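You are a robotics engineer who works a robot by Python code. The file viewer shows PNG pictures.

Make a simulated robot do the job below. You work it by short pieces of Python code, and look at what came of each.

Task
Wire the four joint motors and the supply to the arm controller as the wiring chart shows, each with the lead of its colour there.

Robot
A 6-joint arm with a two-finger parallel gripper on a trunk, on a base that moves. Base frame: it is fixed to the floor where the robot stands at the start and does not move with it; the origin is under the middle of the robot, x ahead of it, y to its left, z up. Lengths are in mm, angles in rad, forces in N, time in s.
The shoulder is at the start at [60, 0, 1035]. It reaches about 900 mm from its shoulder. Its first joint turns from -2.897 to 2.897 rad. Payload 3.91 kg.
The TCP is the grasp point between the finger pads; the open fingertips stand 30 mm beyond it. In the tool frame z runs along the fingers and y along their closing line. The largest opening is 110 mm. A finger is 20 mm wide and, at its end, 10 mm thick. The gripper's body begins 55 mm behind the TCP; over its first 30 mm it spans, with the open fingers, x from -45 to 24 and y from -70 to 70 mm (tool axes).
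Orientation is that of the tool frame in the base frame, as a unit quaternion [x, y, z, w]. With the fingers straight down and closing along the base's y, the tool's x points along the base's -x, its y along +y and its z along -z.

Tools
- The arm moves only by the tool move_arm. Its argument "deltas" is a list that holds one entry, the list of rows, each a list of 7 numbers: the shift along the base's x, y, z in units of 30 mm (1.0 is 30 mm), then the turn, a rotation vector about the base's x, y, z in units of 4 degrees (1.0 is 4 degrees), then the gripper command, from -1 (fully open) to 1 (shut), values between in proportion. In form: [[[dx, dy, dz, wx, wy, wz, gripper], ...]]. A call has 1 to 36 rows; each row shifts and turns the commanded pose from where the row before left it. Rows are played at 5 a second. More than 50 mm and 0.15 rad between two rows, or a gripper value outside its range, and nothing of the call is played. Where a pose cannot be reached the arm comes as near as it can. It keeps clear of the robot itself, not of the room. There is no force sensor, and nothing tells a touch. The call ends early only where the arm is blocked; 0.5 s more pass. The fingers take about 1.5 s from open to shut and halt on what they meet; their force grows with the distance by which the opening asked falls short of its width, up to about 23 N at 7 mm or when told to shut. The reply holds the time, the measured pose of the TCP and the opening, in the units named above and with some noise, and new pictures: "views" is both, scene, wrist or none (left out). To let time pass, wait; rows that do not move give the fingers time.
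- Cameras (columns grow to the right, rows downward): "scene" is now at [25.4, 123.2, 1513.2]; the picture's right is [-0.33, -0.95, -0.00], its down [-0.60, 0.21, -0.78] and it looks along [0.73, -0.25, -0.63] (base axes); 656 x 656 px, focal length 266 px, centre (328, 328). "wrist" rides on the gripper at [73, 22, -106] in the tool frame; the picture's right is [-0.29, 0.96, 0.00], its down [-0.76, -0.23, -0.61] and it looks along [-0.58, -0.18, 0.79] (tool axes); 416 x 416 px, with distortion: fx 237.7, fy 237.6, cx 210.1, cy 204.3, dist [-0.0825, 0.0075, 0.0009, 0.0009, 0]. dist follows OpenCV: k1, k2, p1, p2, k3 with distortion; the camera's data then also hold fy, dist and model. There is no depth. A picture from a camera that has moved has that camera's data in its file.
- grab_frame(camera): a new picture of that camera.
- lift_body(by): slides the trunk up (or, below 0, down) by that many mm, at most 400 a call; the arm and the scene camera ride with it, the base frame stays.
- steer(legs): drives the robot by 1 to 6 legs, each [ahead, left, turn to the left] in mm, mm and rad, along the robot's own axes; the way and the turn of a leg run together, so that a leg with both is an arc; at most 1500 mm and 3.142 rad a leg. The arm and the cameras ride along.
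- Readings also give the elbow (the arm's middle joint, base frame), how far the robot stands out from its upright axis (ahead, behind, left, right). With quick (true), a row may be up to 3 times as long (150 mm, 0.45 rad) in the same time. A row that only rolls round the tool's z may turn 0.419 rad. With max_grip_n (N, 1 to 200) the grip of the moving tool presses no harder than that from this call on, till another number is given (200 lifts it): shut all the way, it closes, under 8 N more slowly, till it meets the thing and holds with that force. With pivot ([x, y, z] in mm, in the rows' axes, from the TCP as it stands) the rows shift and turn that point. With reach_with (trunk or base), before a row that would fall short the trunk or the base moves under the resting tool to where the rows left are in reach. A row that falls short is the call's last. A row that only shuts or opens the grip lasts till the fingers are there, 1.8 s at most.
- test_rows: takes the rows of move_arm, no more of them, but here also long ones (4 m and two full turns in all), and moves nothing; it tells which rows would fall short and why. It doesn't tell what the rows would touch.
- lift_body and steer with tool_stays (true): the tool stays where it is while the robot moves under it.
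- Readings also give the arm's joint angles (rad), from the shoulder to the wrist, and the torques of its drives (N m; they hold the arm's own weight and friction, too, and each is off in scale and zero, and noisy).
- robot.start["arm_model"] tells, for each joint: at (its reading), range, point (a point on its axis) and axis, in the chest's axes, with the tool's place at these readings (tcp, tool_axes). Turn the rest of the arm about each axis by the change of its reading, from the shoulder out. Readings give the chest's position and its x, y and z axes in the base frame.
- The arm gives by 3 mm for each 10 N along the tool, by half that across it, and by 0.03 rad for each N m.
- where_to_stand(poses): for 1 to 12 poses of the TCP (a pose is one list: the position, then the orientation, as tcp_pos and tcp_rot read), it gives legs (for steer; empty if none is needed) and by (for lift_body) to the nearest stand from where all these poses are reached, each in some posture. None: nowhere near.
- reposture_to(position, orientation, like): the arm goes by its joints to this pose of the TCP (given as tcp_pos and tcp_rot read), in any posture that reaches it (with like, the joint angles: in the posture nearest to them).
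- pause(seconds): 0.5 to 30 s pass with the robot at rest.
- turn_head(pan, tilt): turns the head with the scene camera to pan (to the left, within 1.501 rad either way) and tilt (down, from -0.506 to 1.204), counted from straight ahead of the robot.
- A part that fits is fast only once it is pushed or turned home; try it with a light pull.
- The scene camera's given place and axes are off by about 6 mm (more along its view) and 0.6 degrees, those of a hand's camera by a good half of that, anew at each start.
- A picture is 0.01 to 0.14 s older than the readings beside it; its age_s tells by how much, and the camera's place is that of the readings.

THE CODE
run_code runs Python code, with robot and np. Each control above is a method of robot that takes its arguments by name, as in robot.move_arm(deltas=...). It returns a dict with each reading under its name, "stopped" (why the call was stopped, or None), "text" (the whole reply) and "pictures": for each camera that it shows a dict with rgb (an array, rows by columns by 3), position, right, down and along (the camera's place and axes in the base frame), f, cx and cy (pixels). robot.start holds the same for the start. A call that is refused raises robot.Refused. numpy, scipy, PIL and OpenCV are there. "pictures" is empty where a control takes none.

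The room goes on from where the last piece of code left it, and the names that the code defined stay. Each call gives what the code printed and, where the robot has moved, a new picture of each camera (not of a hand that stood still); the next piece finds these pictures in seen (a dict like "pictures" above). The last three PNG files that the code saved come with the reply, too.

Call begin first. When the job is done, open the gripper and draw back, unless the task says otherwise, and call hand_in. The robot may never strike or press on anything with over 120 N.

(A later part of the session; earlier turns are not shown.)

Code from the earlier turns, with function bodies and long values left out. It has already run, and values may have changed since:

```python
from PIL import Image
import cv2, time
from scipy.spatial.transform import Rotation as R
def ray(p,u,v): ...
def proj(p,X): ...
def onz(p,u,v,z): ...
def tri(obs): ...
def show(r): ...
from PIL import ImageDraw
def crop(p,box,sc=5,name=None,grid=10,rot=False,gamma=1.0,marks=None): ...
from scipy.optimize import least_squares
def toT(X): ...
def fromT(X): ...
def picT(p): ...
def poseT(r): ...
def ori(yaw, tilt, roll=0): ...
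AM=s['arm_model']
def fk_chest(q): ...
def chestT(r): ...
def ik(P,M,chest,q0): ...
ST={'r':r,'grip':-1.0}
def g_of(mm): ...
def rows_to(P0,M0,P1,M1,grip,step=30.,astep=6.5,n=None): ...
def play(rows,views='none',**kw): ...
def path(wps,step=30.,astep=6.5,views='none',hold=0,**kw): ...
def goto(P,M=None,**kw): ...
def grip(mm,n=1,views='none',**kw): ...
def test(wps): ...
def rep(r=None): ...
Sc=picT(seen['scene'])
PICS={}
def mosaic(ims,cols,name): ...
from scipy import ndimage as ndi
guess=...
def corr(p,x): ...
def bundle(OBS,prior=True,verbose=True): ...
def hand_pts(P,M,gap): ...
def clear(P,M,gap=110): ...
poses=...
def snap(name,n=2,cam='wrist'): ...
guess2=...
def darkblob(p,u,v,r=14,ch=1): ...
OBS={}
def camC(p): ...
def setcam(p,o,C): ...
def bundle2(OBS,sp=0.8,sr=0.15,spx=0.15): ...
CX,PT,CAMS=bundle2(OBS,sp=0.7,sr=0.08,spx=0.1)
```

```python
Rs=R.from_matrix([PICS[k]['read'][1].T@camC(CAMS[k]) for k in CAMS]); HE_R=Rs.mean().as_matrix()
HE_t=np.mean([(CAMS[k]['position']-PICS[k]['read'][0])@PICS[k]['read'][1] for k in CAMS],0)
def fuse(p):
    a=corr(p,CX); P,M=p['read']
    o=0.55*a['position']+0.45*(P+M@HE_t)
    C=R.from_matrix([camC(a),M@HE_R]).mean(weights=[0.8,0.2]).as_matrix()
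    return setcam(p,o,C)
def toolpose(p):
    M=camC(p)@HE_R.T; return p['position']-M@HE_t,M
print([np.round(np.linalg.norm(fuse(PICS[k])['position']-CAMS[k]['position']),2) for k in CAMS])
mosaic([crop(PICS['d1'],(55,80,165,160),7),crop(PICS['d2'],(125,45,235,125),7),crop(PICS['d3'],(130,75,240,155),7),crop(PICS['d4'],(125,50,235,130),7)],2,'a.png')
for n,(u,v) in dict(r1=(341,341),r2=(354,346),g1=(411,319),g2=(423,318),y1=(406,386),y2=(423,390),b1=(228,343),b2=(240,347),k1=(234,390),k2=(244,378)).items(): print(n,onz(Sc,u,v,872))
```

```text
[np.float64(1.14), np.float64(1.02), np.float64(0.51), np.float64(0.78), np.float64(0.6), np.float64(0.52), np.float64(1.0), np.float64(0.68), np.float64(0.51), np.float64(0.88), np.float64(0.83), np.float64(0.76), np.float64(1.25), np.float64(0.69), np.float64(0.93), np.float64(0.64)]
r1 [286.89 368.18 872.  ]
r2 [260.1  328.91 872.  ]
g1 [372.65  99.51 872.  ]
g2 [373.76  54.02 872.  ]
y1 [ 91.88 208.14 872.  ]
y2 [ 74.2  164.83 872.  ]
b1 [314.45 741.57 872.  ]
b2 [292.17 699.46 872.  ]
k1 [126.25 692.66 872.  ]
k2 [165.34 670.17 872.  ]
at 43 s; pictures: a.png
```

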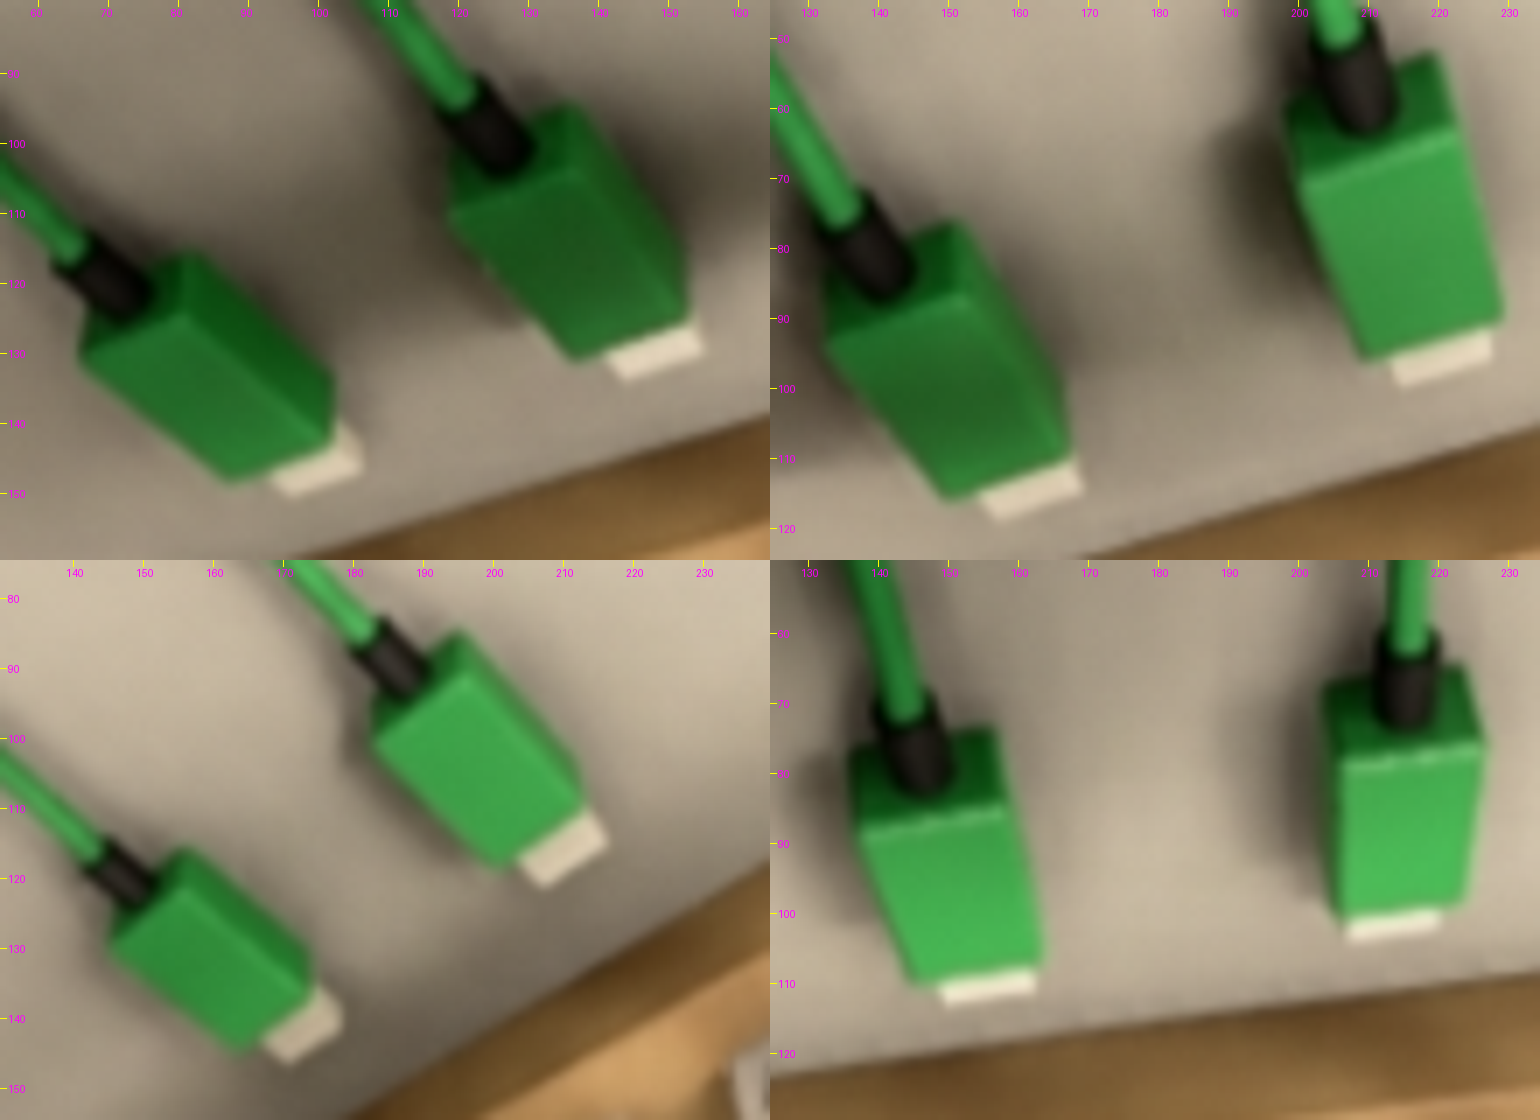

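```python
poses={'r1':((262,350,925),ori(-37,10)),'r2':((265,335,925),ori(45,10)),'r3':((285,330,925),ori(100,5)),'r4':((295,335,925),ori(140,5))}
for k,(P,M) in poses.items(): print(k,clear(P,M))
pre=[((280,450,1000),ori(-25,25))]
print(test(pre+list(poses.values())))
path(pre)
for k,(P,M) in poses.items():
    goto(P,M,hold=3); rep(); snap(k,2)
mosaic([crop(PICS[k],(100,70,330,240),4,grid=20) for k in poses],2,'a.png')
```

```text
r1 [('table', 31.7), ('tray', 80.2)]
r2 [('table', 31.7), ('board', 77.9)]
r3 [('table', 32.2), ('ctrl', 48.1)]
r4 [('table', 32.2), ('mL', 52.2)]
every row is in reach
t 45.5 P [262.14 347.99 925.3 ] err [ 0.14 -2.01  0.3 ] rot err deg [0.27 0.17 0.06] gap 109.9 
  q [-0.077, 0.806, 0.0, 1.243, -0.134, 0.967, 0.789] tau [0.11, -25.06, 0.05, -5.28, -0.1, -0.11, 0.04] trunk [-475.0, 115.0]
t 48.8 P [264.76 334.58 925.2 ] err [-0.24 -0.42  0.2 ] rot err deg [ 0.01 -0.07  0.17] gap 109.9 
  q [0.035, 0.813, 0.0, 1.227, 0.154, 0.984, -0.899] tau [-0.19, -25.34, -0.07, -5.03, 0.1, -0.13, 0.04] trunk [-475.0, 115.0]
t 51.3 P [285.16 329.01 926.  ] err [ 0.16 -0.99  1.  ] rot err deg [-0.29  0.14  0.17] gap 109.9 
  q [0.028, 0.932, 0.0, 0.993, 0.086, 1.236, -1.805] tau [0.35, -28.03, -0.15, -5.21, 0.09, -0.04, 0.03] trunk [-475.0, 115.0]
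t 53.4 P [295.17 334.28 926.7 ] err [ 0.17 -0.72  1.7 ] rot err deg [-0.13  0.05 -0.22] gap 109.9 
  q [0.009, 0.988, 0.0, 0.887, 0.056, 1.335, -2.466] tau [0.06, -28.75, -0.08, -5.34, 0.07, 0.06, 0.04] trunk [-475.0, 115.0]
at 53 s; pictures: scene, wrist, a.png
```

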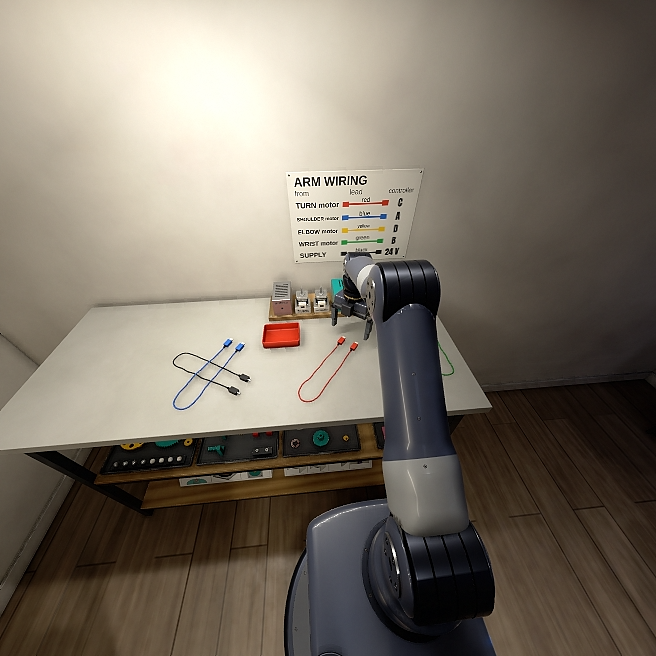

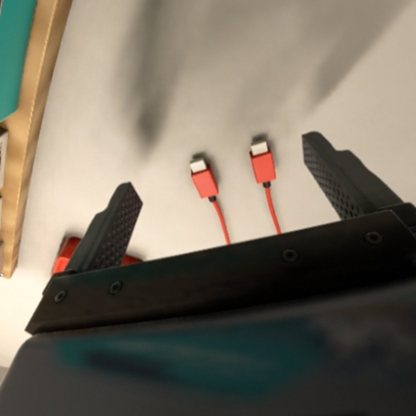

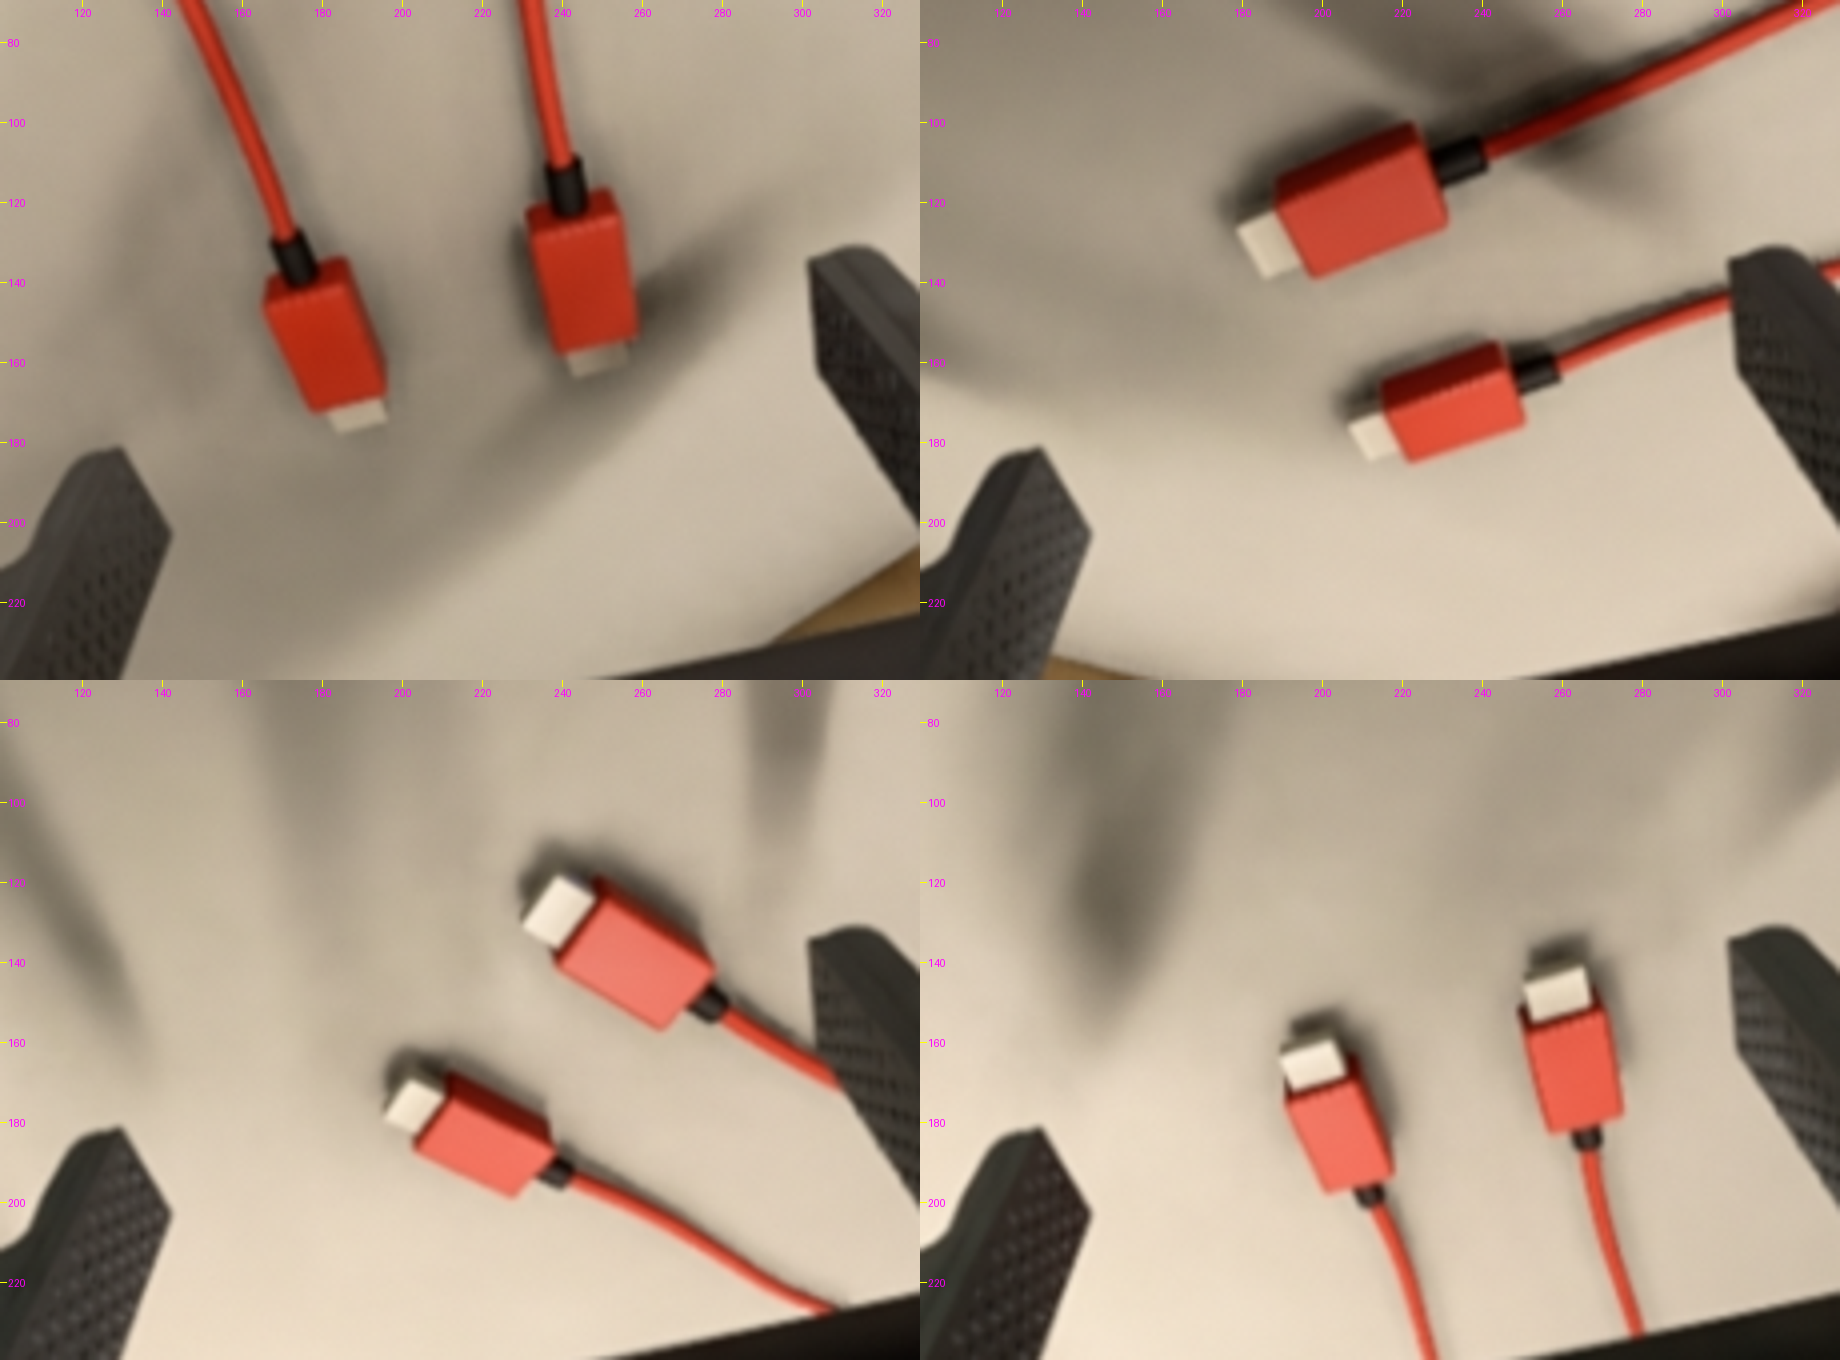

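```python
F={k:fuse(PICS[k]) for k in ['r1','r2','r3','r4']}
c={}
for n,o in dict(rr=[(165.5,146),(223,107),(275,178)],rl=[(186.5,141),(231.5,126),(257,183)],fr=[(178,173),(188,121),(270.5,151.5)],fl=[(196,168),(198,139),(251,156)]).items():
    c[n],e=tri([(F[k],*uv) for k,uv in zip(['r1','r2','r4'],o)]);print(n,c[n],e)
print(np.linalg.norm(c['rr']-c['fr']),np.linalg.norm(c['rr']-c['rl']))

def box_edges(lo,hi,sp=1.5,margin=1.2):
    lo=np.array(lo,float);hi=np.array(hi,float);out=[]
    for ax in range(3):
        o=[i for i in range(3) if i!=ax]
        for s0 in(0,1):
            for s1 in(0,1):
                out.append((ax,o,s0,s1))
    return out
def plug_boxes(D):
    L,W,H,l,w,h=D
    return [((-L,-W/2,-H/2),(0,W/2,H/2)),((0,-w/2,-h/2),(l,w/2,h/2))]
NS=[(14,8,5),(5,6,2)]
def plug_samples(D):
    P=[];T=[];I=[]
    for b,(lo,hi) in enumerate(plug_boxes(D)):
        lo=np.array(lo,float);hi=np.array(hi,float)
        for e,(ax,o,s0,s1) in enumerate(box_edges(lo,hi)):
            n=NS[b][ax]
            for t in (np.arange(n)+1)/(n+1):
                x=np.zeros(3);x[ax]=lo[ax]+t*(hi[ax]-lo[ax]);x[o[0]]=(lo,hi)[s0][o[0]];x[o[1]]=(lo,hi)[s1][o[1]]
                P.append(x);T.append(np.eye(3)[ax]);I.append((b,ax,s0,s1))
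    return np.array(P),np.array(T),np.array(I)
def hits(o,X,lo,hi,shr=0.02):
    lo=np.array(lo)+shr;hi=np.array(hi)-shr;d=X-o
    with np.errstate(divide='ignore',invalid='ignore'):
        t0=(lo-o)/d;t1=(hi-o)/d
    tn=np.minimum(t0,t1).max(1);tf=np.maximum(t0,t1).min(1)
    return (tn<tf)&(tn<1)&(tf>0)
def visible(p,pose,D,P,gap=None):
    c,Rm=pose;o=(p['position']-c)@Rm
    v=np.ones(len(P),bool)
    for lo,hi in plug_boxes(D): v&=~hits(o,P,lo,hi)
    v&=~hits(o,P,(-D[0]-11,-4.5,-4.5),(-D[0]+.1,4.5,4.5))
    v&=~hits(o,P,(-D[0]-40,-3.5,-4.5),(-D[0],3.5,3.5))
    if gap is not None:
        tp,tm=toolpose(p);Xt=(P@Rm.T+c-tp)@tm
        for lo,hi in(((-11.5,gap/2-1.0,-60),(11.5,gap/2+22,31.5)),((-11.5,-gap/2-22,-60),(11.5,-gap/2+1.0,31.5))): v&=~hits(HE_t,Xt,lo,hi)
    return v
def find_edges(p,uv,nrm,rng=3.,minc=6):
    a=p.setdefault('_f',p['rgb'].astype(np.float32))
    ts=np.arange(-rng-1,rng+1.01,0.25);tg=np.stack([-nrm[:,1],nrm[:,0]],1);prof=0
    for k in(-.7,0,.7):
        Q=uv[:,None,:]+ts[None,:,None]*nrm[:,None,:]+k*tg[:,None,:]
        prof=prof+cv2.remap(a,Q[...,0].astype(np.float32),Q[...,1].astype(np.float32),cv2.INTER_CUBIC,borderMode=cv2.BORDER_REPLICATE)/3
    g=np.linalg.norm(prof[:,6:]-prof[:,:-6],axis=2)/1.5;tt=ts[3:-3]
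    ismax=np.zeros_like(g,bool);ismax[:,1:-1]=(g[:,1:-1]>=g[:,:-2])&(g[:,1:-1]>g[:,2:])
    sc=np.where(ismax,g*np.exp(-.5*(tt/rng)**2),0);j=np.clip(sc.argmax(1),1,len(tt)-2);i=np.arange(len(uv))
    a0,a1,a2=g[i,j-1],g[i,j],g[i,j+1];off=np.clip(.5*(a0-a2)/np.minimum(a0-2*a1+a2,-1e-6),-1,1)
    return tt[j]+.25*off,np.where((sc.max(1)>0)&(a1>minc),a1,0)
def pose6(x): return np.array(x[:3]),R.from_euler('ZYX',x[3:6],degrees=True).as_matrix()
def match(p,x,D,rng,gap=None):
    P,T,I=plug_samples(D);c,Rm=pose6(x);v=visible(p,(c,Rm),D,P,gap)
    X=P@Rm.T+c;uv=proj(p,X);t=proj(p,X+.1*T@Rm.T)-uv;t/=np.linalg.norm(t,axis=1,keepdims=True);n=np.stack([-t[:,1],t[:,0]],1)
    off,g=find_edges(p,uv,n,rng);v&=(g>0)&(uv>3).all(1)&(uv<412).all(1)
    return np.nonzero(v)[0],(uv+off[:,None]*n)[v],n[v],np.minimum(g[v]/25,1)
def draw_plug(p,x,D,gap=None):
    P,T,I=plug_samples(D);c,Rm=pose6(x);v=visible(p,(c,Rm),D,P,gap);return proj(p,P[v]@Rm.T+c)
def dots(p,pts,box=None,sc=7,pad=14,gamma=1.0,extra=None):
    if box is None:
        m=(pts.min(0)+pts.max(0))/2;h=max((pts.max(0)-pts.min(0)).max()/2+pad,36);box=(m[0]-h,m[1]-h,m[0]+h,m[1]+h)
    im=crop(p,box,sc,gamma=gamma);d=ImageDraw.Draw(im)
    for P_,col in((pts,(0,255,255)),(extra,(255,0,255))):
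        if P_ is None: continue
        for u,v in P_:
            X,Y=(u-int(box[0])+.5)*sc,(v-int(box[1])+.5)*sc;d.ellipse([X-1,Y-1,X+1,Y+1],fill=col)
    return im
fc=(c['fr']+c['fl'])/2;dv=fc-(c['rr']+c['rl'])/2;yaw0=np.degrees(np.arctan2(dv[1],dv[0]))
xa=np.r_[fc-[0,0,5.5],yaw0,0,0];xb=xa+np.r_[27,38,0,0,0,0];D=np.array([30,18,11,9,13,5.])
mosaic([dots(F[k],np.r_[draw_plug(F[k],xa,D),draw_plug(F[k],xb,D)],sc=6) for k in F],2,'a.png')
```

```text
rr [237.76 329.85 869.62] [0.6, 0.1, 0.5]
rl [247.06 341.67 869.73] [1.2, 0.6, 0.7]
fr [257.21 314.04 869.47] [1.0, 0.8, 0.6]
fl [266.51 325.61 868.83] [0.8, 0.9, 0.9]
25.063178406614323 15.04509261435449
at 53 s; pictures: a.png
```

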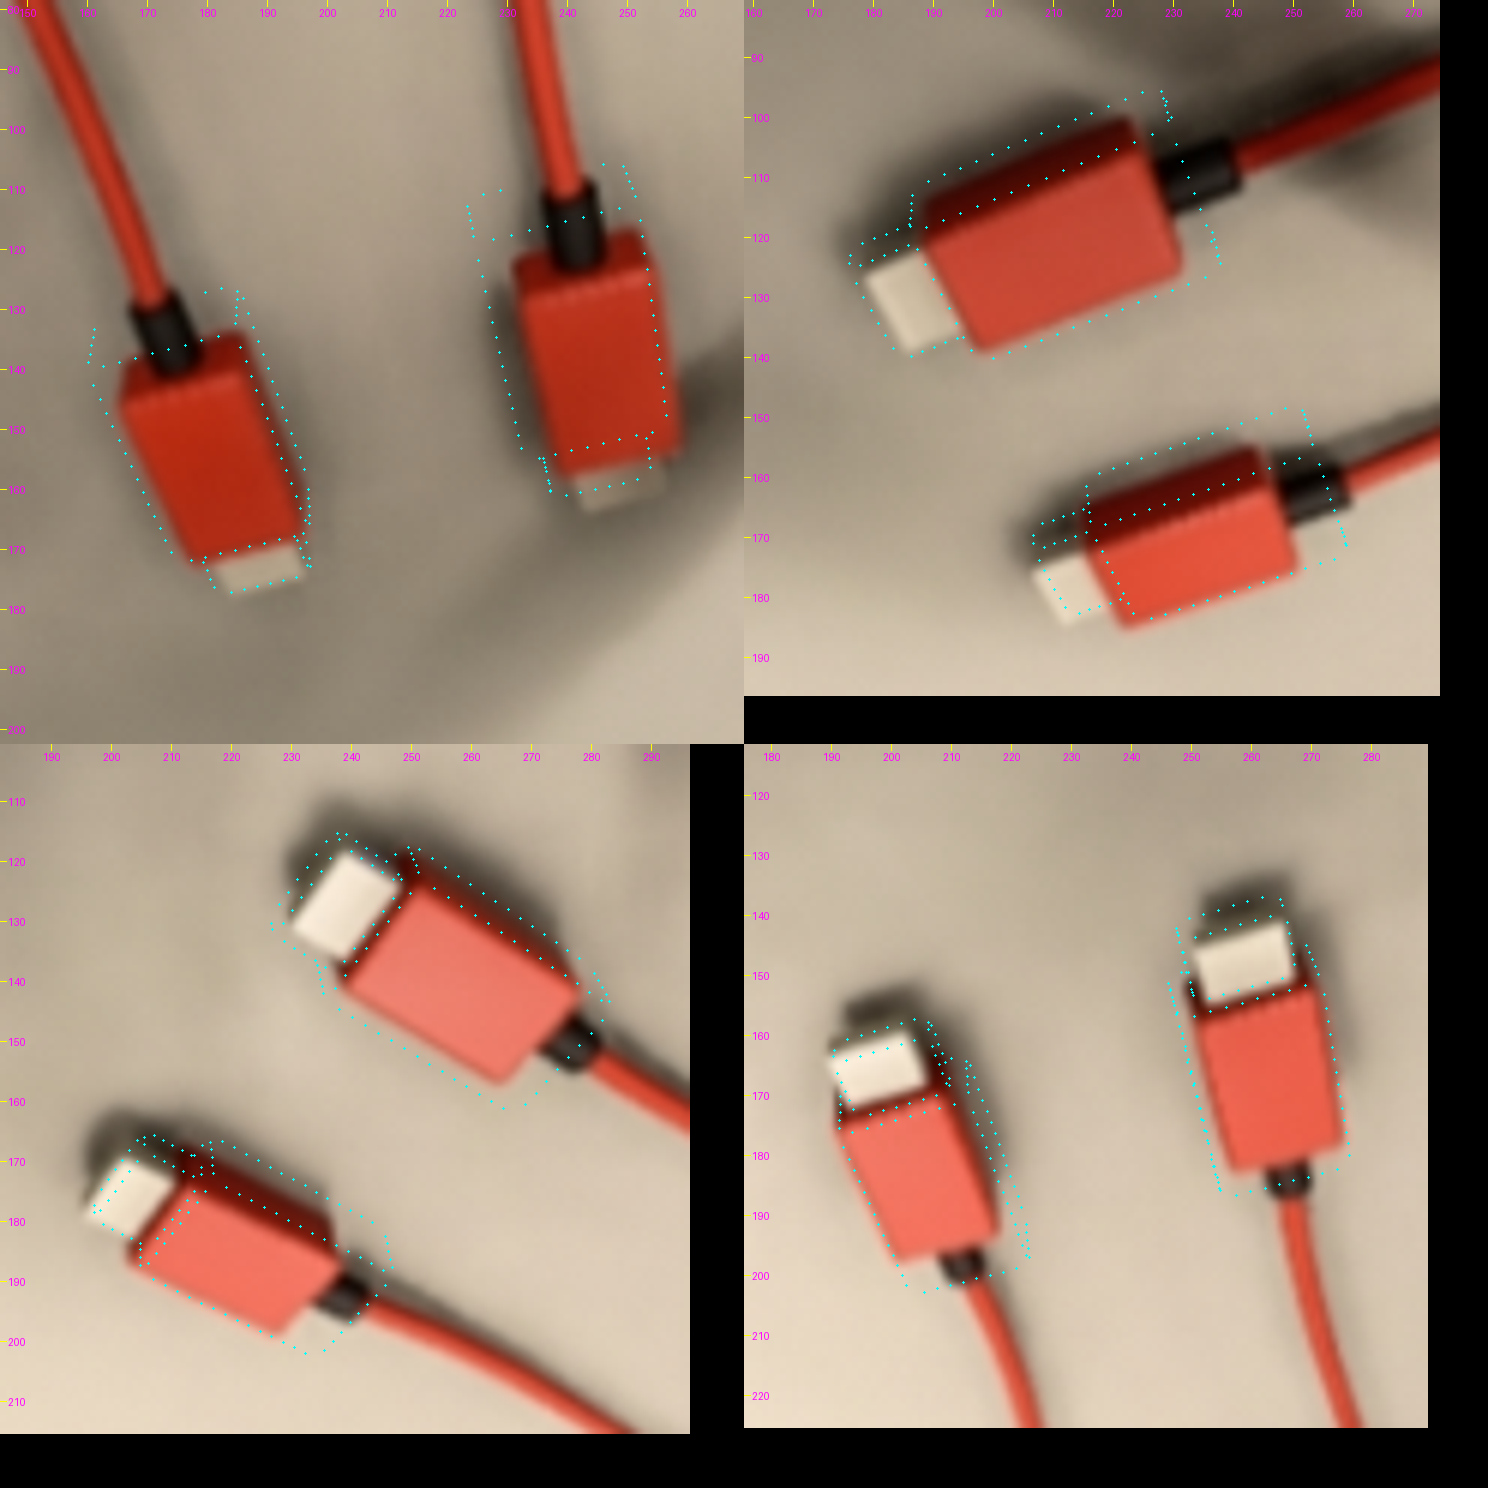

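```python
for k in['d1','d2','d3','d4']: F[k]=CAMS[k]
def init_from(p,fl,fr,rl,rr,ztop=869.5,H=10):
    q=[onz(p,*uv,ztop) for uv in(fl,fr,rl,rr)];fc=(q[0]+q[1])/2;dv=fc-(q[2]+q[3])/2
    return np.r_[fc-[0,0,H/2],np.degrees(np.arctan2(dv[1],dv[0])),0,0]
xs={'R2':init_from(F['r1'],(196,168),(178,173),(186.5,141),(165.5,146)),'R1':init_from(F['r1'],(259,154),(239,158),(254,124),(232,128)),
    'G1':init_from(F['d2'],(229.5,90),(209,96),(222.5,63),(200,70.5)),'G2':init_from(F['d2'],(168,110),(149.5,116.5),(153,86.5),(132,93.5))}
print(xs)
views={'R2':['r1','r2','r3','r4'],'R1':['r1','r2','r3','r4'],'G1':['d1','d2','d3','d4'],'G2':['d1','d2','d3','d4']}
D=np.array([25.5,15.5,10,8,11.5,4.5]);ks=list(F);ns=list(xs)
z=np.r_[D,np.ravel([xs[n] for n in ns]),np.zeros(6*len(ks))]
def unpack(z): return z[:6],{n:z[6+6*i:12+6*i] for i,n in enumerate(ns)},{k:corr(F[k],z[6+6*len(ns)+6*i:12+6*len(ns)+6*i]) for i,k in enumerate(ks)}
for k in ks: F[k]['_f']=F[k]['rgb'].astype(np.float32)
sig=np.ravel([[.6]*3+[.001]*3 if k[0]=='r' else [.25]*3+[.0006]*3 for k in ks])
for it,rng in enumerate([3,2.5,2,1.5,1.2,1.2]):
    D,X_,C_=unpack(z);M_=[(n,k,match(C_[k],X_[n],D,rng)) for n in ns for k in views[n]]
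    def f(z):
        D,X_,C_=unpack(z);P=plug_samples(D)[0];out=[]
        for n,k,(i,uv,nr,w) in M_:
            c,Rm=pose6(X_[n]);out.append(((proj(C_[k],P[i]@Rm.T+c)-uv)*nr).sum(1)*w/0.35)
        return np.r_[np.concatenate(out),z[6+6*len(ns):]/sig,np.ravel([X_[n][4:]/1. for n in ns]),(D-[25.5,15.5,10,8,11.5,4.5])/1.]
    o=least_squares(f,z,loss='cauchy',f_scale=1.5,x_scale='jac',max_nfev=8);z=o.x
    print(it,z[:6],np.median(abs(o.fun))*.35)
D,X_,C_=unpack(z)
for n in ns: print(n,X_[n])
for i,k in enumerate(ks): print(k,z[6+6*len(ns)+6*i:9+6*len(ns)+6*i])
mosaic([dots(C_[k],np.r_[draw_plug(C_[k],X_['R1'],D),draw_plug(C_[k],X_['R2'],D)],sc=6) for k in ks[:4]],2,'a.png')
```

```text
{'R2': array([262.68, 320.01, 864.5 , -39.56,   0.  ,   0.  ]), 'R1': array([293.23, 357.59, 864.5 , -37.78,   0.  ,   0.  ]), 'G1': array([373.94,  99.28, 864.5 ,   0.25,   0.  ,   0.  ]), 'G2': array([375.01,  50.76, 864.5 ,  -0.17,   0.  ,   0.  ])}
0 [25.58 15.53  9.97  8.   11.3   4.52] 0.29621221914747853
1 [25.58 15.52  9.94  8.26 10.97  3.96] 0.17038757482821557
2 [25.49 15.48 10.04  8.35 10.98  3.89] 0.1691149611984313
3 [25.39 15.45 10.15  8.5  10.97  3.72] 0.1738385185279422
4 [25.35 15.44 10.19  8.51 10.99  3.69] 0.17178187516170992
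5 [25.35 15.45 10.19  8.53 11.    3.67] 0.1712880938467141
R2 [261.51 319.8  865.51 -39.21  -1.11  -1.21]
R1 [291.62 357.17 865.51 -39.06  -0.82  -0.55]
G1 [374.26  99.28 864.6    0.34  -0.1   -1.29]
G2 [374.66  50.85 864.8    0.56  -1.28  -1.89]
r1 [-0.93  0.02  0.44]
r2 [-0.39  0.64 -0.36]
r3 [-0.11  0.72  0.36]
r4 [0.03 0.02 0.89]
d1 [ 0.09  0.03 -0.04]
d2 [ 0.01  0.   -0.04]
d3 [ 0.24 -0.04  0.19]
d4 [-0.24  0.02 -0.24]
at 53 s; pictures: a.png
```

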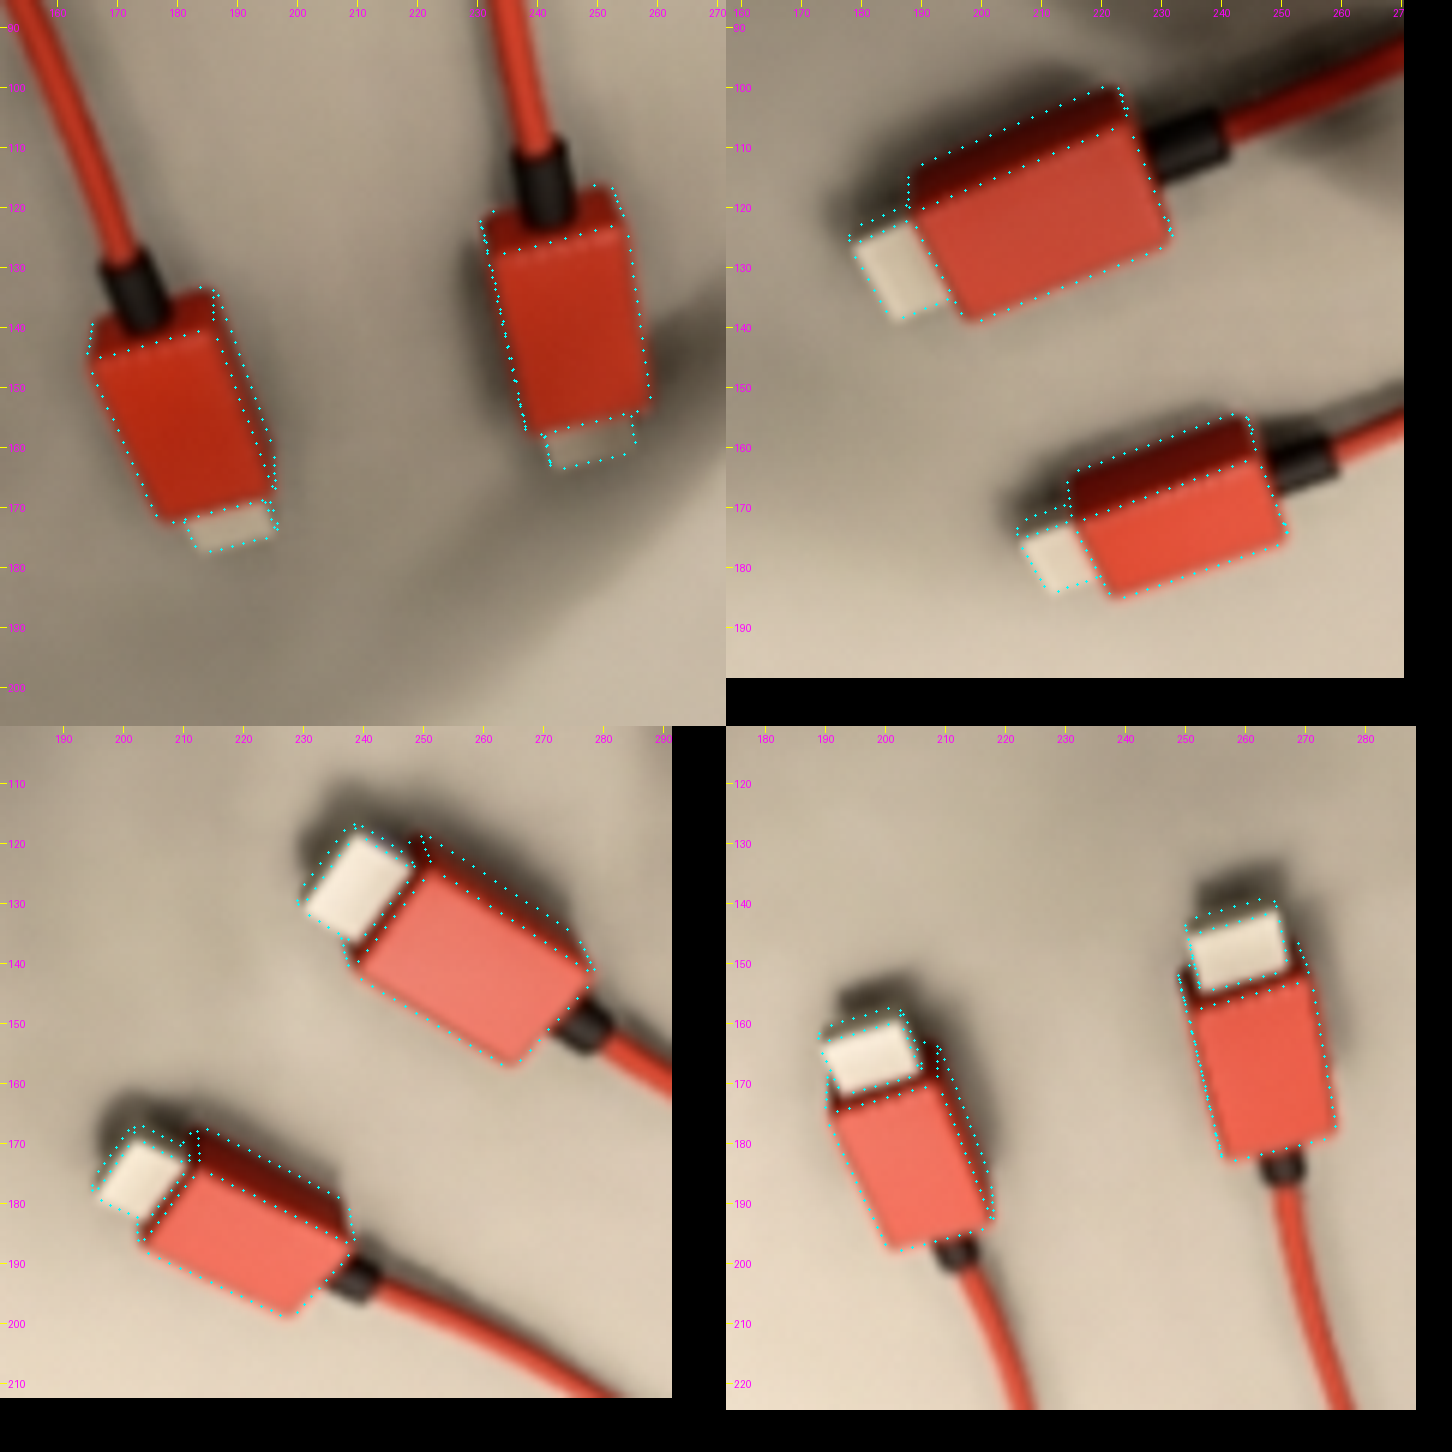

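```python
YS=np.degrees(-np.arctan2(PT['SU'][0]-PT['WR'][0],PT['SU'][1]-PT['WR'][1]));print('socket yaw',YS)
NV=np.array([np.cos(np.radians(YS)),np.sin(np.radians(YS)),0]);LV=np.array([-NV[1],NV[0],0]);KV=np.array([0,0,1.])
def rect(p,c,hw=15,hh=10,sc=16,e1=None,e2=None):
    e1=-LV if e1 is None else e1;e2=-KV if e2 is None else e2
    a=(np.arange(2*hw*sc)+.5)/sc-hw;b=(np.arange(2*hh*sc)+.5)/sc-hh
    X=c+a[None,:,None]*e1+b[:,None,None]*e2
    uv=proj(p,X.reshape(-1,3)).reshape(len(b),len(a),2).astype(np.float32)
    return cv2.remap(p['rgb'],uv[...,0],uv[...,1],cv2.INTER_CUBIC)
ims=[]
for k,n in[('c7','A'),('c7','V'),('c3','B'),('c5','D'),('c4','SH'),('c7','SH'),('d2','EL'),('d7','SU'),('d4','WR')]:
    a=rect(CAMS[k],PT[n]);im=Image.fromarray(a);d=ImageDraw.Draw(im)
    for t in range(-14,15,2): d.line([240+16*t,0,240+16*t,8 if t else 20],fill='yellow')
    for t in range(-8,9,2): d.line([0,160+16*t,8 if t else 20,160+16*t],fill='yellow')
    ims.append(im)
    g=a[:,:,1].astype(float);h=np.diff(g[150:170].mean(0));v=np.diff(g[:,220:260].mean(1))
    print(k,n,'w',(240+h[240:400].argmax()-80-h[80:240].argmin())/16,'h',(160+v[160:250].argmax()-70-v[70:160].argmin())/16)
mosaic(ims,3,'a.png')
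TC=setcam(PICS['r1'],HE_t,HE_R)
def ony(u,v,y):
    o,d=ray(TC,u,v);return o+d*(y-o[1])/d[1]
for uv,y in(((301.5,134),55),((303.5,162),55),((130,181),-55),((143,203),-55)): print(ony(*uv,y))
crop(Sc,(280,165,430,270),8,'b.png',grid=0)
```

```text
socket yaw -0.9448686647898604
c7 A w 11.5 h 5.4375
c7 V w 6.25 h 5.875
c3 B w 11.9375 h 5.125
c5 D w 11.6875 h 5.3125
c4 SH w 12.1875 h 5.9375
c7 SH w 12.3125 h 5.5
d2 EL w 12.625 h 6.1875
d7 SU w 5.125 h 5.0
d4 WR w 11.5625 h 5.6875
[14.71 55.   21.41]
[-3.36 55.   21.87]
[  9.45 -55.    31.73]
[-10.09 -55.    31.86]
at 53 s; pictures: a.png, b.png
```

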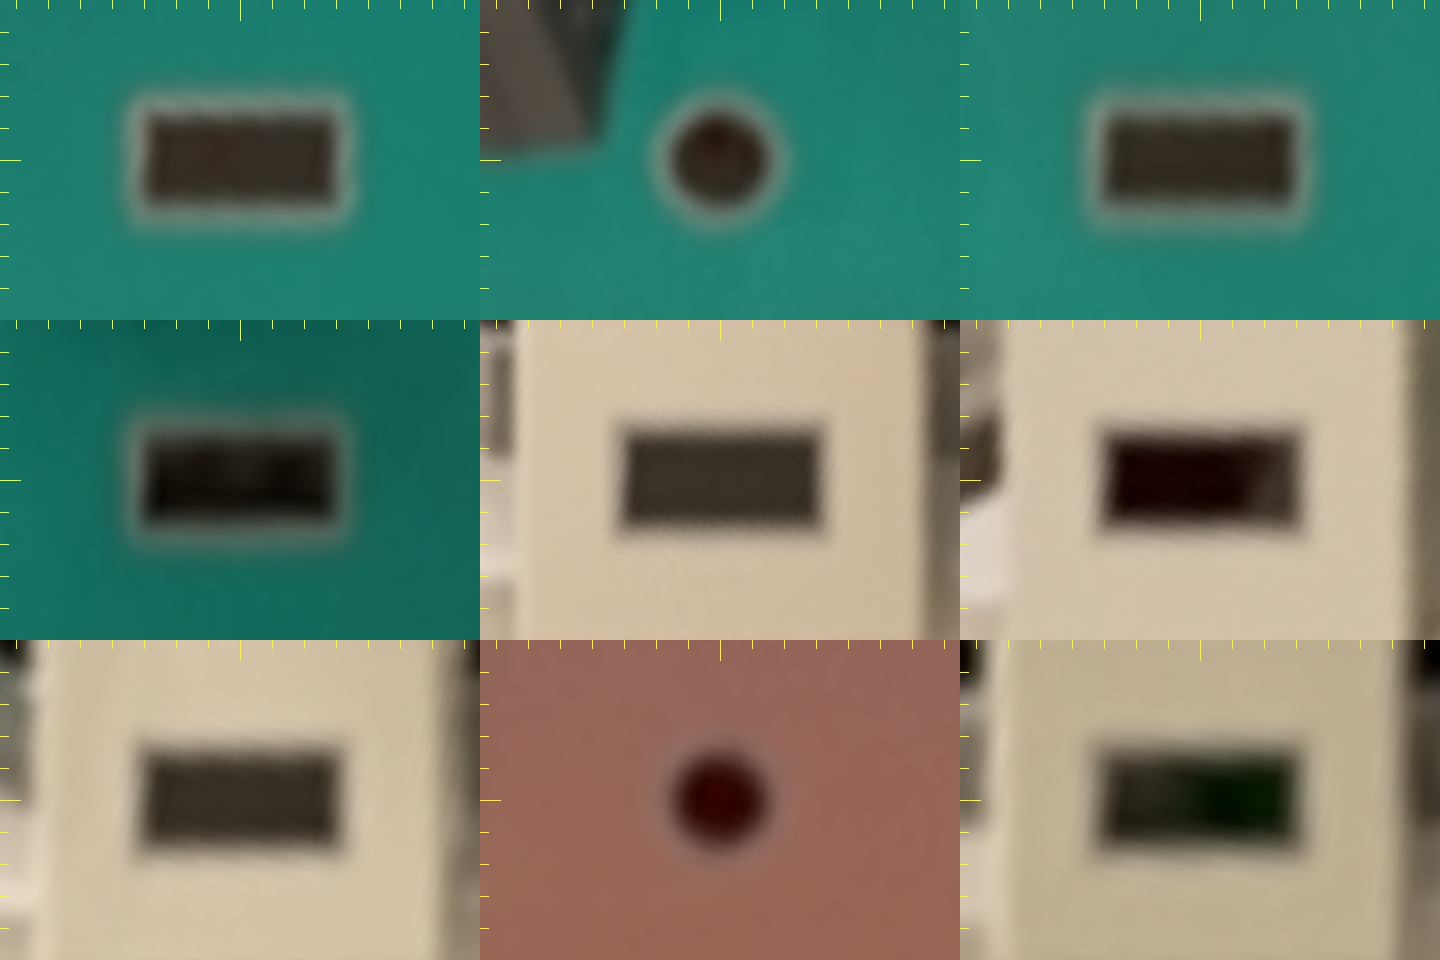

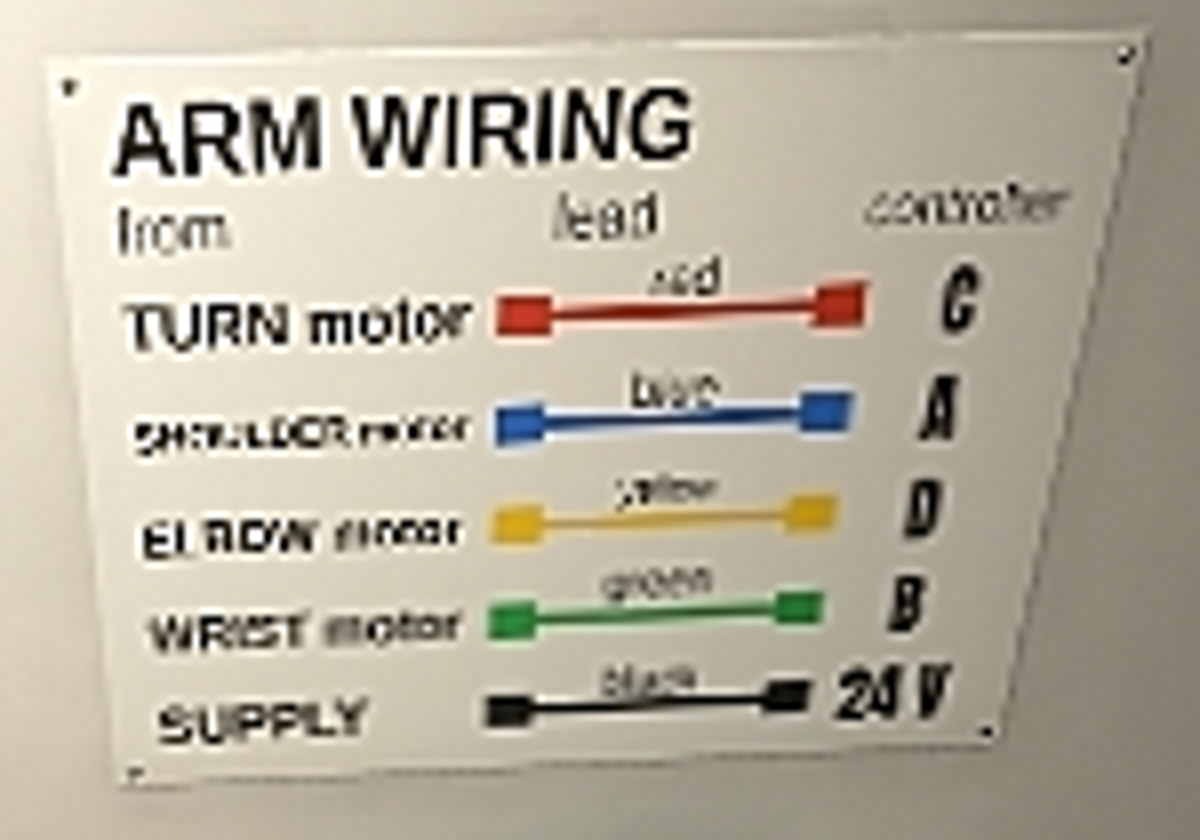

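```python
DP=np.array([25.4,15.5,10.2,8.5,11.0,4.0]); ZT=860.0; TILT=15.
def fit_plug(p,x0,D=None,sig=(5,5,.7,10,1.5,1.5),gap=None,rngs=(4,3,2,1.5,1.2),prior=None):
    D=DP if D is None else D; x=np.array(x0,float); pr=np.array(x0 if prior is None else prior,float); P=plug_samples(D)[0]
    for rng in rngs:
        i,uv,nr,w=match(p,x,D,rng,gap)
        def f(x):
            c,Rm=pose6(x);return np.r_[((proj(p,P[i]@Rm.T+c)-uv)*nr).sum(1)*w/0.4,(x-pr)/sig]
        o=least_squares(f,x,loss='cauchy',f_scale=max(1.5,rng),max_nfev=15);x=o.x
    return x,(len(i),round(float(np.median(abs(o.fun[:-6]))*.4),2))
def grasp_pose(x,up=0.,back=13.,h=3.6,tilt=None):
    tilt=TILT if tilt is None else tilt
    M=ori(x[3],tilt);d=np.array([np.cos(np.radians(x[3])),np.sin(np.radians(x[3])),0])
    tip=np.r_[x[:2],ZT+h+up]-back*d
    return tip-30*M[:,2],M
def jac(r,pt):
    q=r['joint angles'];c,C=chestT(r);Rm=np.eye(3);t=np.zeros(3);J=[]
    for i in range(7):
        a=np.array(AM['axis'][i]);p=np.array(AM['point'][i])
        if np.linalg.norm(a)<.5: J.append(np.zeros(3));continue
        J.append(np.cross(C@Rm@a,pt-(C@(Rm@p+t)+c))/1000.)
        Ri=R.from_rotvec(a/np.linalg.norm(a)*(q[i]-AM['at'][i])).as_matrix();t=Rm@(p-Ri@p)+t;Rm=Rm@Ri
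    return np.array(J)
TS=np.array([.4,.6,1,.25,.1,.1,.08])
def force(r,tau0,pt):
    return np.linalg.lstsq(jac(r,pt)/TS[:,None],(np.array(r['joint torques'])-tau0)/TS,rcond=None)[0]
def look(name='t',n=2):
    p=fuse(snap(name,n));p['gap']=ST['r']['finger_gap'];p.pop('_f',None);PICS[name]=p;return p
XR1=X_['R1'].copy();XR1[4:]=0;XR1[2]=ZT+5.1
XR2=X_['R2'].copy();XR2[4:]=0;XR2[2]=ZT+5.1
ST['grip']=g_of(32)
P,M=grasp_pose(XR1,up=30)
print(clear(P,M,32))
path([((285,335,945),ori(50,10)),(P+[0,0,15],M),(P,M)],hold=3);rep()
p=look('p1');x,e=fit_plug(p,XR1,gap=p['gap']);print(x,e)
dots(p,draw_plug(p,x,DP,p['gap']),box=(150,90,290,230),sc=7).save('a.png')
```

```text
[('table', 29.0), ('mL', 70.8)]
t 59.9 P [275.87 369.68 924.4 ] err [ 0.37 -0.57  1.82] rot err deg [0.05 0.27 0.04] gap 32.3 
  q [-0.141, 0.826, 0.0, 1.223, -0.237, 0.93, 0.949] tau [0.14, -25.61, 0.08, -4.88, -0.04, -0.19, -0.01] trunk [-475.0, 115.0]
[290.6  357.34 865.32 -40.    -0.39  -3.2 ] (92, 0.16)
at 60 s; pictures: scene, wrist, a.png
```

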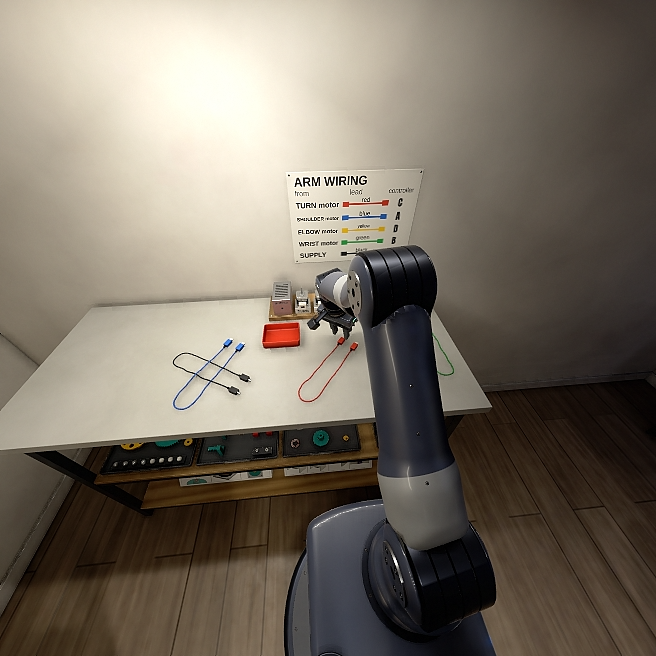

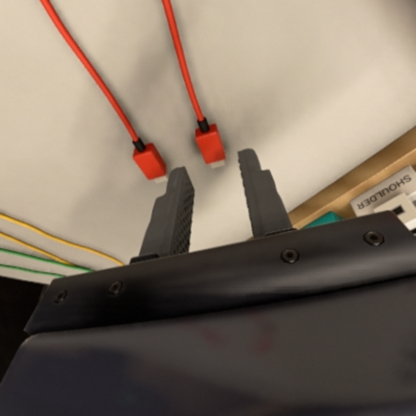

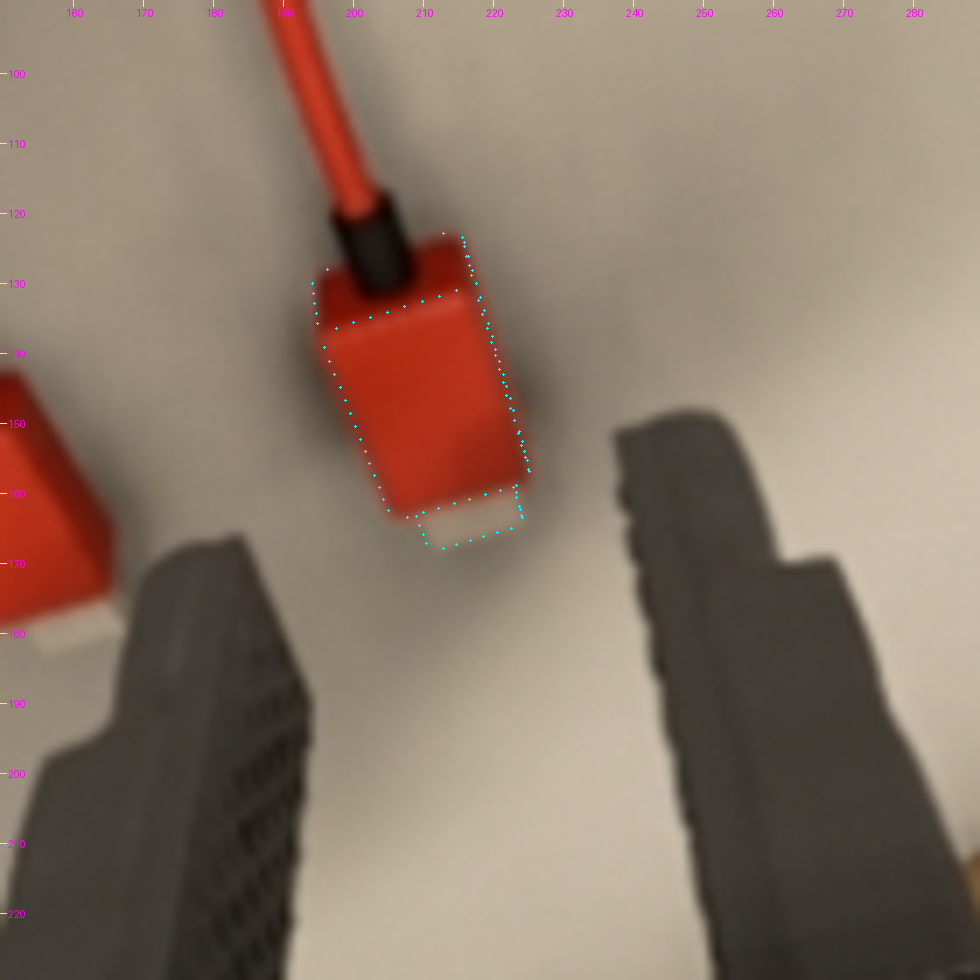

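```python
XR1=np.r_[291.2,357.3,ZT+5.1,-39.2,0,0]
P,M=grasp_pose(XR1,up=8);goto(P,M,hold=2,step=12);rep()
P,M=grasp_pose(XR1,up=4);goto(P,M,hold=1);rep();tau0=np.array(ST['r']['joint torques'])
for up in (3,2,1,0.5,0,-0.5,-1,-1.5,-2,-2.5,-3):
    P,M=grasp_pose(XR1,up=up);r=goto(P,M,hold=1)
    p=look('p_%g'%up,1);tp,tm=toolpose(p);Fv=force(r,tau0,P+30*M[:,2])
    x,e=fit_plug(p,XR1,sig=(3,3,.05,3,.1,.1),gap=p['gap'])
    print(up,'err',tp-P,'F',Fv,'dtau',np.array(r['joint torques'])-tau0,'plug in tool',(x[:3]-tp)@tm,e)
    if Fv[2]<-3: break
dots(p,draw_plug(p,x,DP,p['gap']),box=(150,110,290,250),sc=7).save('a.png')
```

```text
t 60.8 P [276.25 368.63 902.2 ] err [ 1.14 -1.79  1.62] rot err deg [0.04 0.27 0.27] gap 32.3 
  q [-0.141, 0.859, 0.0, 1.237, -0.246, 0.883, 0.962] tau [0.28, -26.23, 0.19, -4.76, -0.01, -0.17, 0.0] trunk [-475.0, 115.0]
t 61.3 P [276.66 369.92 897.  ] err [ 1.55 -0.51  0.42] rot err deg [0.04 0.27 0.27] gap 32.3 
  q [-0.141, 0.866, 0.0, 1.239, -0.248, 0.876, 0.965] tau [-0.1, -25.62, 0.0, -4.48, -0.12, -0.22, 0.02] trunk [-475.0, 115.0]
3 err [ 0.32 -0.55  0.17] F [ 0.35 -0.14  0.16] dtau [ 0.29  0.16  0.16 -0.34  0.   -0.04  0.01] plug in tool [-11.32   1.09  34.67] (82, 0.24)
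2 err [0.72 0.49 0.48] F [ 0.55 -0.15 -0.56] dtau [ 0.19  0.36  0.07 -0.11 -0.01 -0.08  0.02] plug in tool [-12.16   0.6   34.19] (84, 0.29)
1 err [ 1.53 -0.96  0.7 ] F [ 0.16 -0.08  0.61] dtau [ 0.54  0.28  0.07 -0.59  0.07  0.02 -0.05] plug in tool [-11.87   0.46  33.29] (86, 0.24)
0.5 err [2.1  0.15 0.3 ] F [-0.66  0.18  1.65] dtau [-0.11 -0.44  0.1  -0.4   0.01  0.12  0.03] plug in tool [-12.24   0.55  32.46] (83, 0.23)
0 err [2.16 0.29 0.95] F [-0.2   0.07  0.73] dtau [ 0.24 -0.07 -0.2  -0.32  0.06  0.05 -0.03] plug in tool [-12.31   0.36  32.64] (83, 0.25)
-0.5 err [2.16 0.3  1.51] F [-0.    0.01  0.58] dtau [ 0.28  0.23  0.   -0.45  0.05  0.04  0.  ] plug in tool [-12.34   0.35  32.71] (85, 0.22)
-1 err [-1.1  -0.02  0.71] F [-0.2   0.01  0.88] dtau [ 0.2  -0.13  0.05 -0.36  0.03  0.05 -0.03] plug in tool [-13.05   1.48  31.56] (83, 0.24)
-1.5 err [ 0.88 -0.11  0.33] F [ 0.3   0.16 -0.11] dtau [ 0.12  0.12  0.09 -0.18  0.06 -0.06  0.  ] plug in tool [-12.77   0.55  30.56] (84, 0.2)
-2 err [ 0.83 -0.2   0.85] F [ 0.02 -0.77 -1.92] dtau [ 0.99  1.21 -0.23  0.5   0.06  0.13 -0.07] plug in tool [-12.78   0.55  30.59] (83, 0.18)
-2.5 err [ 0.8  -0.22  1.31] F [-0.75 -0.62 -1.93] dtau [ 0.53  1.48 -0.12  0.83  0.05  0.3  -0.03] plug in tool [-12.78   0.69  30.54] (85, 0.24)
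-3 err [ 1.04 -0.07  1.04] F [-0.88 -1.1  -3.76] dtau [ 0.74  3.58 -0.04  1.09  0.05  0.52 -0.05] plug in tool [-12.22   0.81  29.63] (84, 0.17)
at 67 s; pictures: scene, wrist, a.png
```

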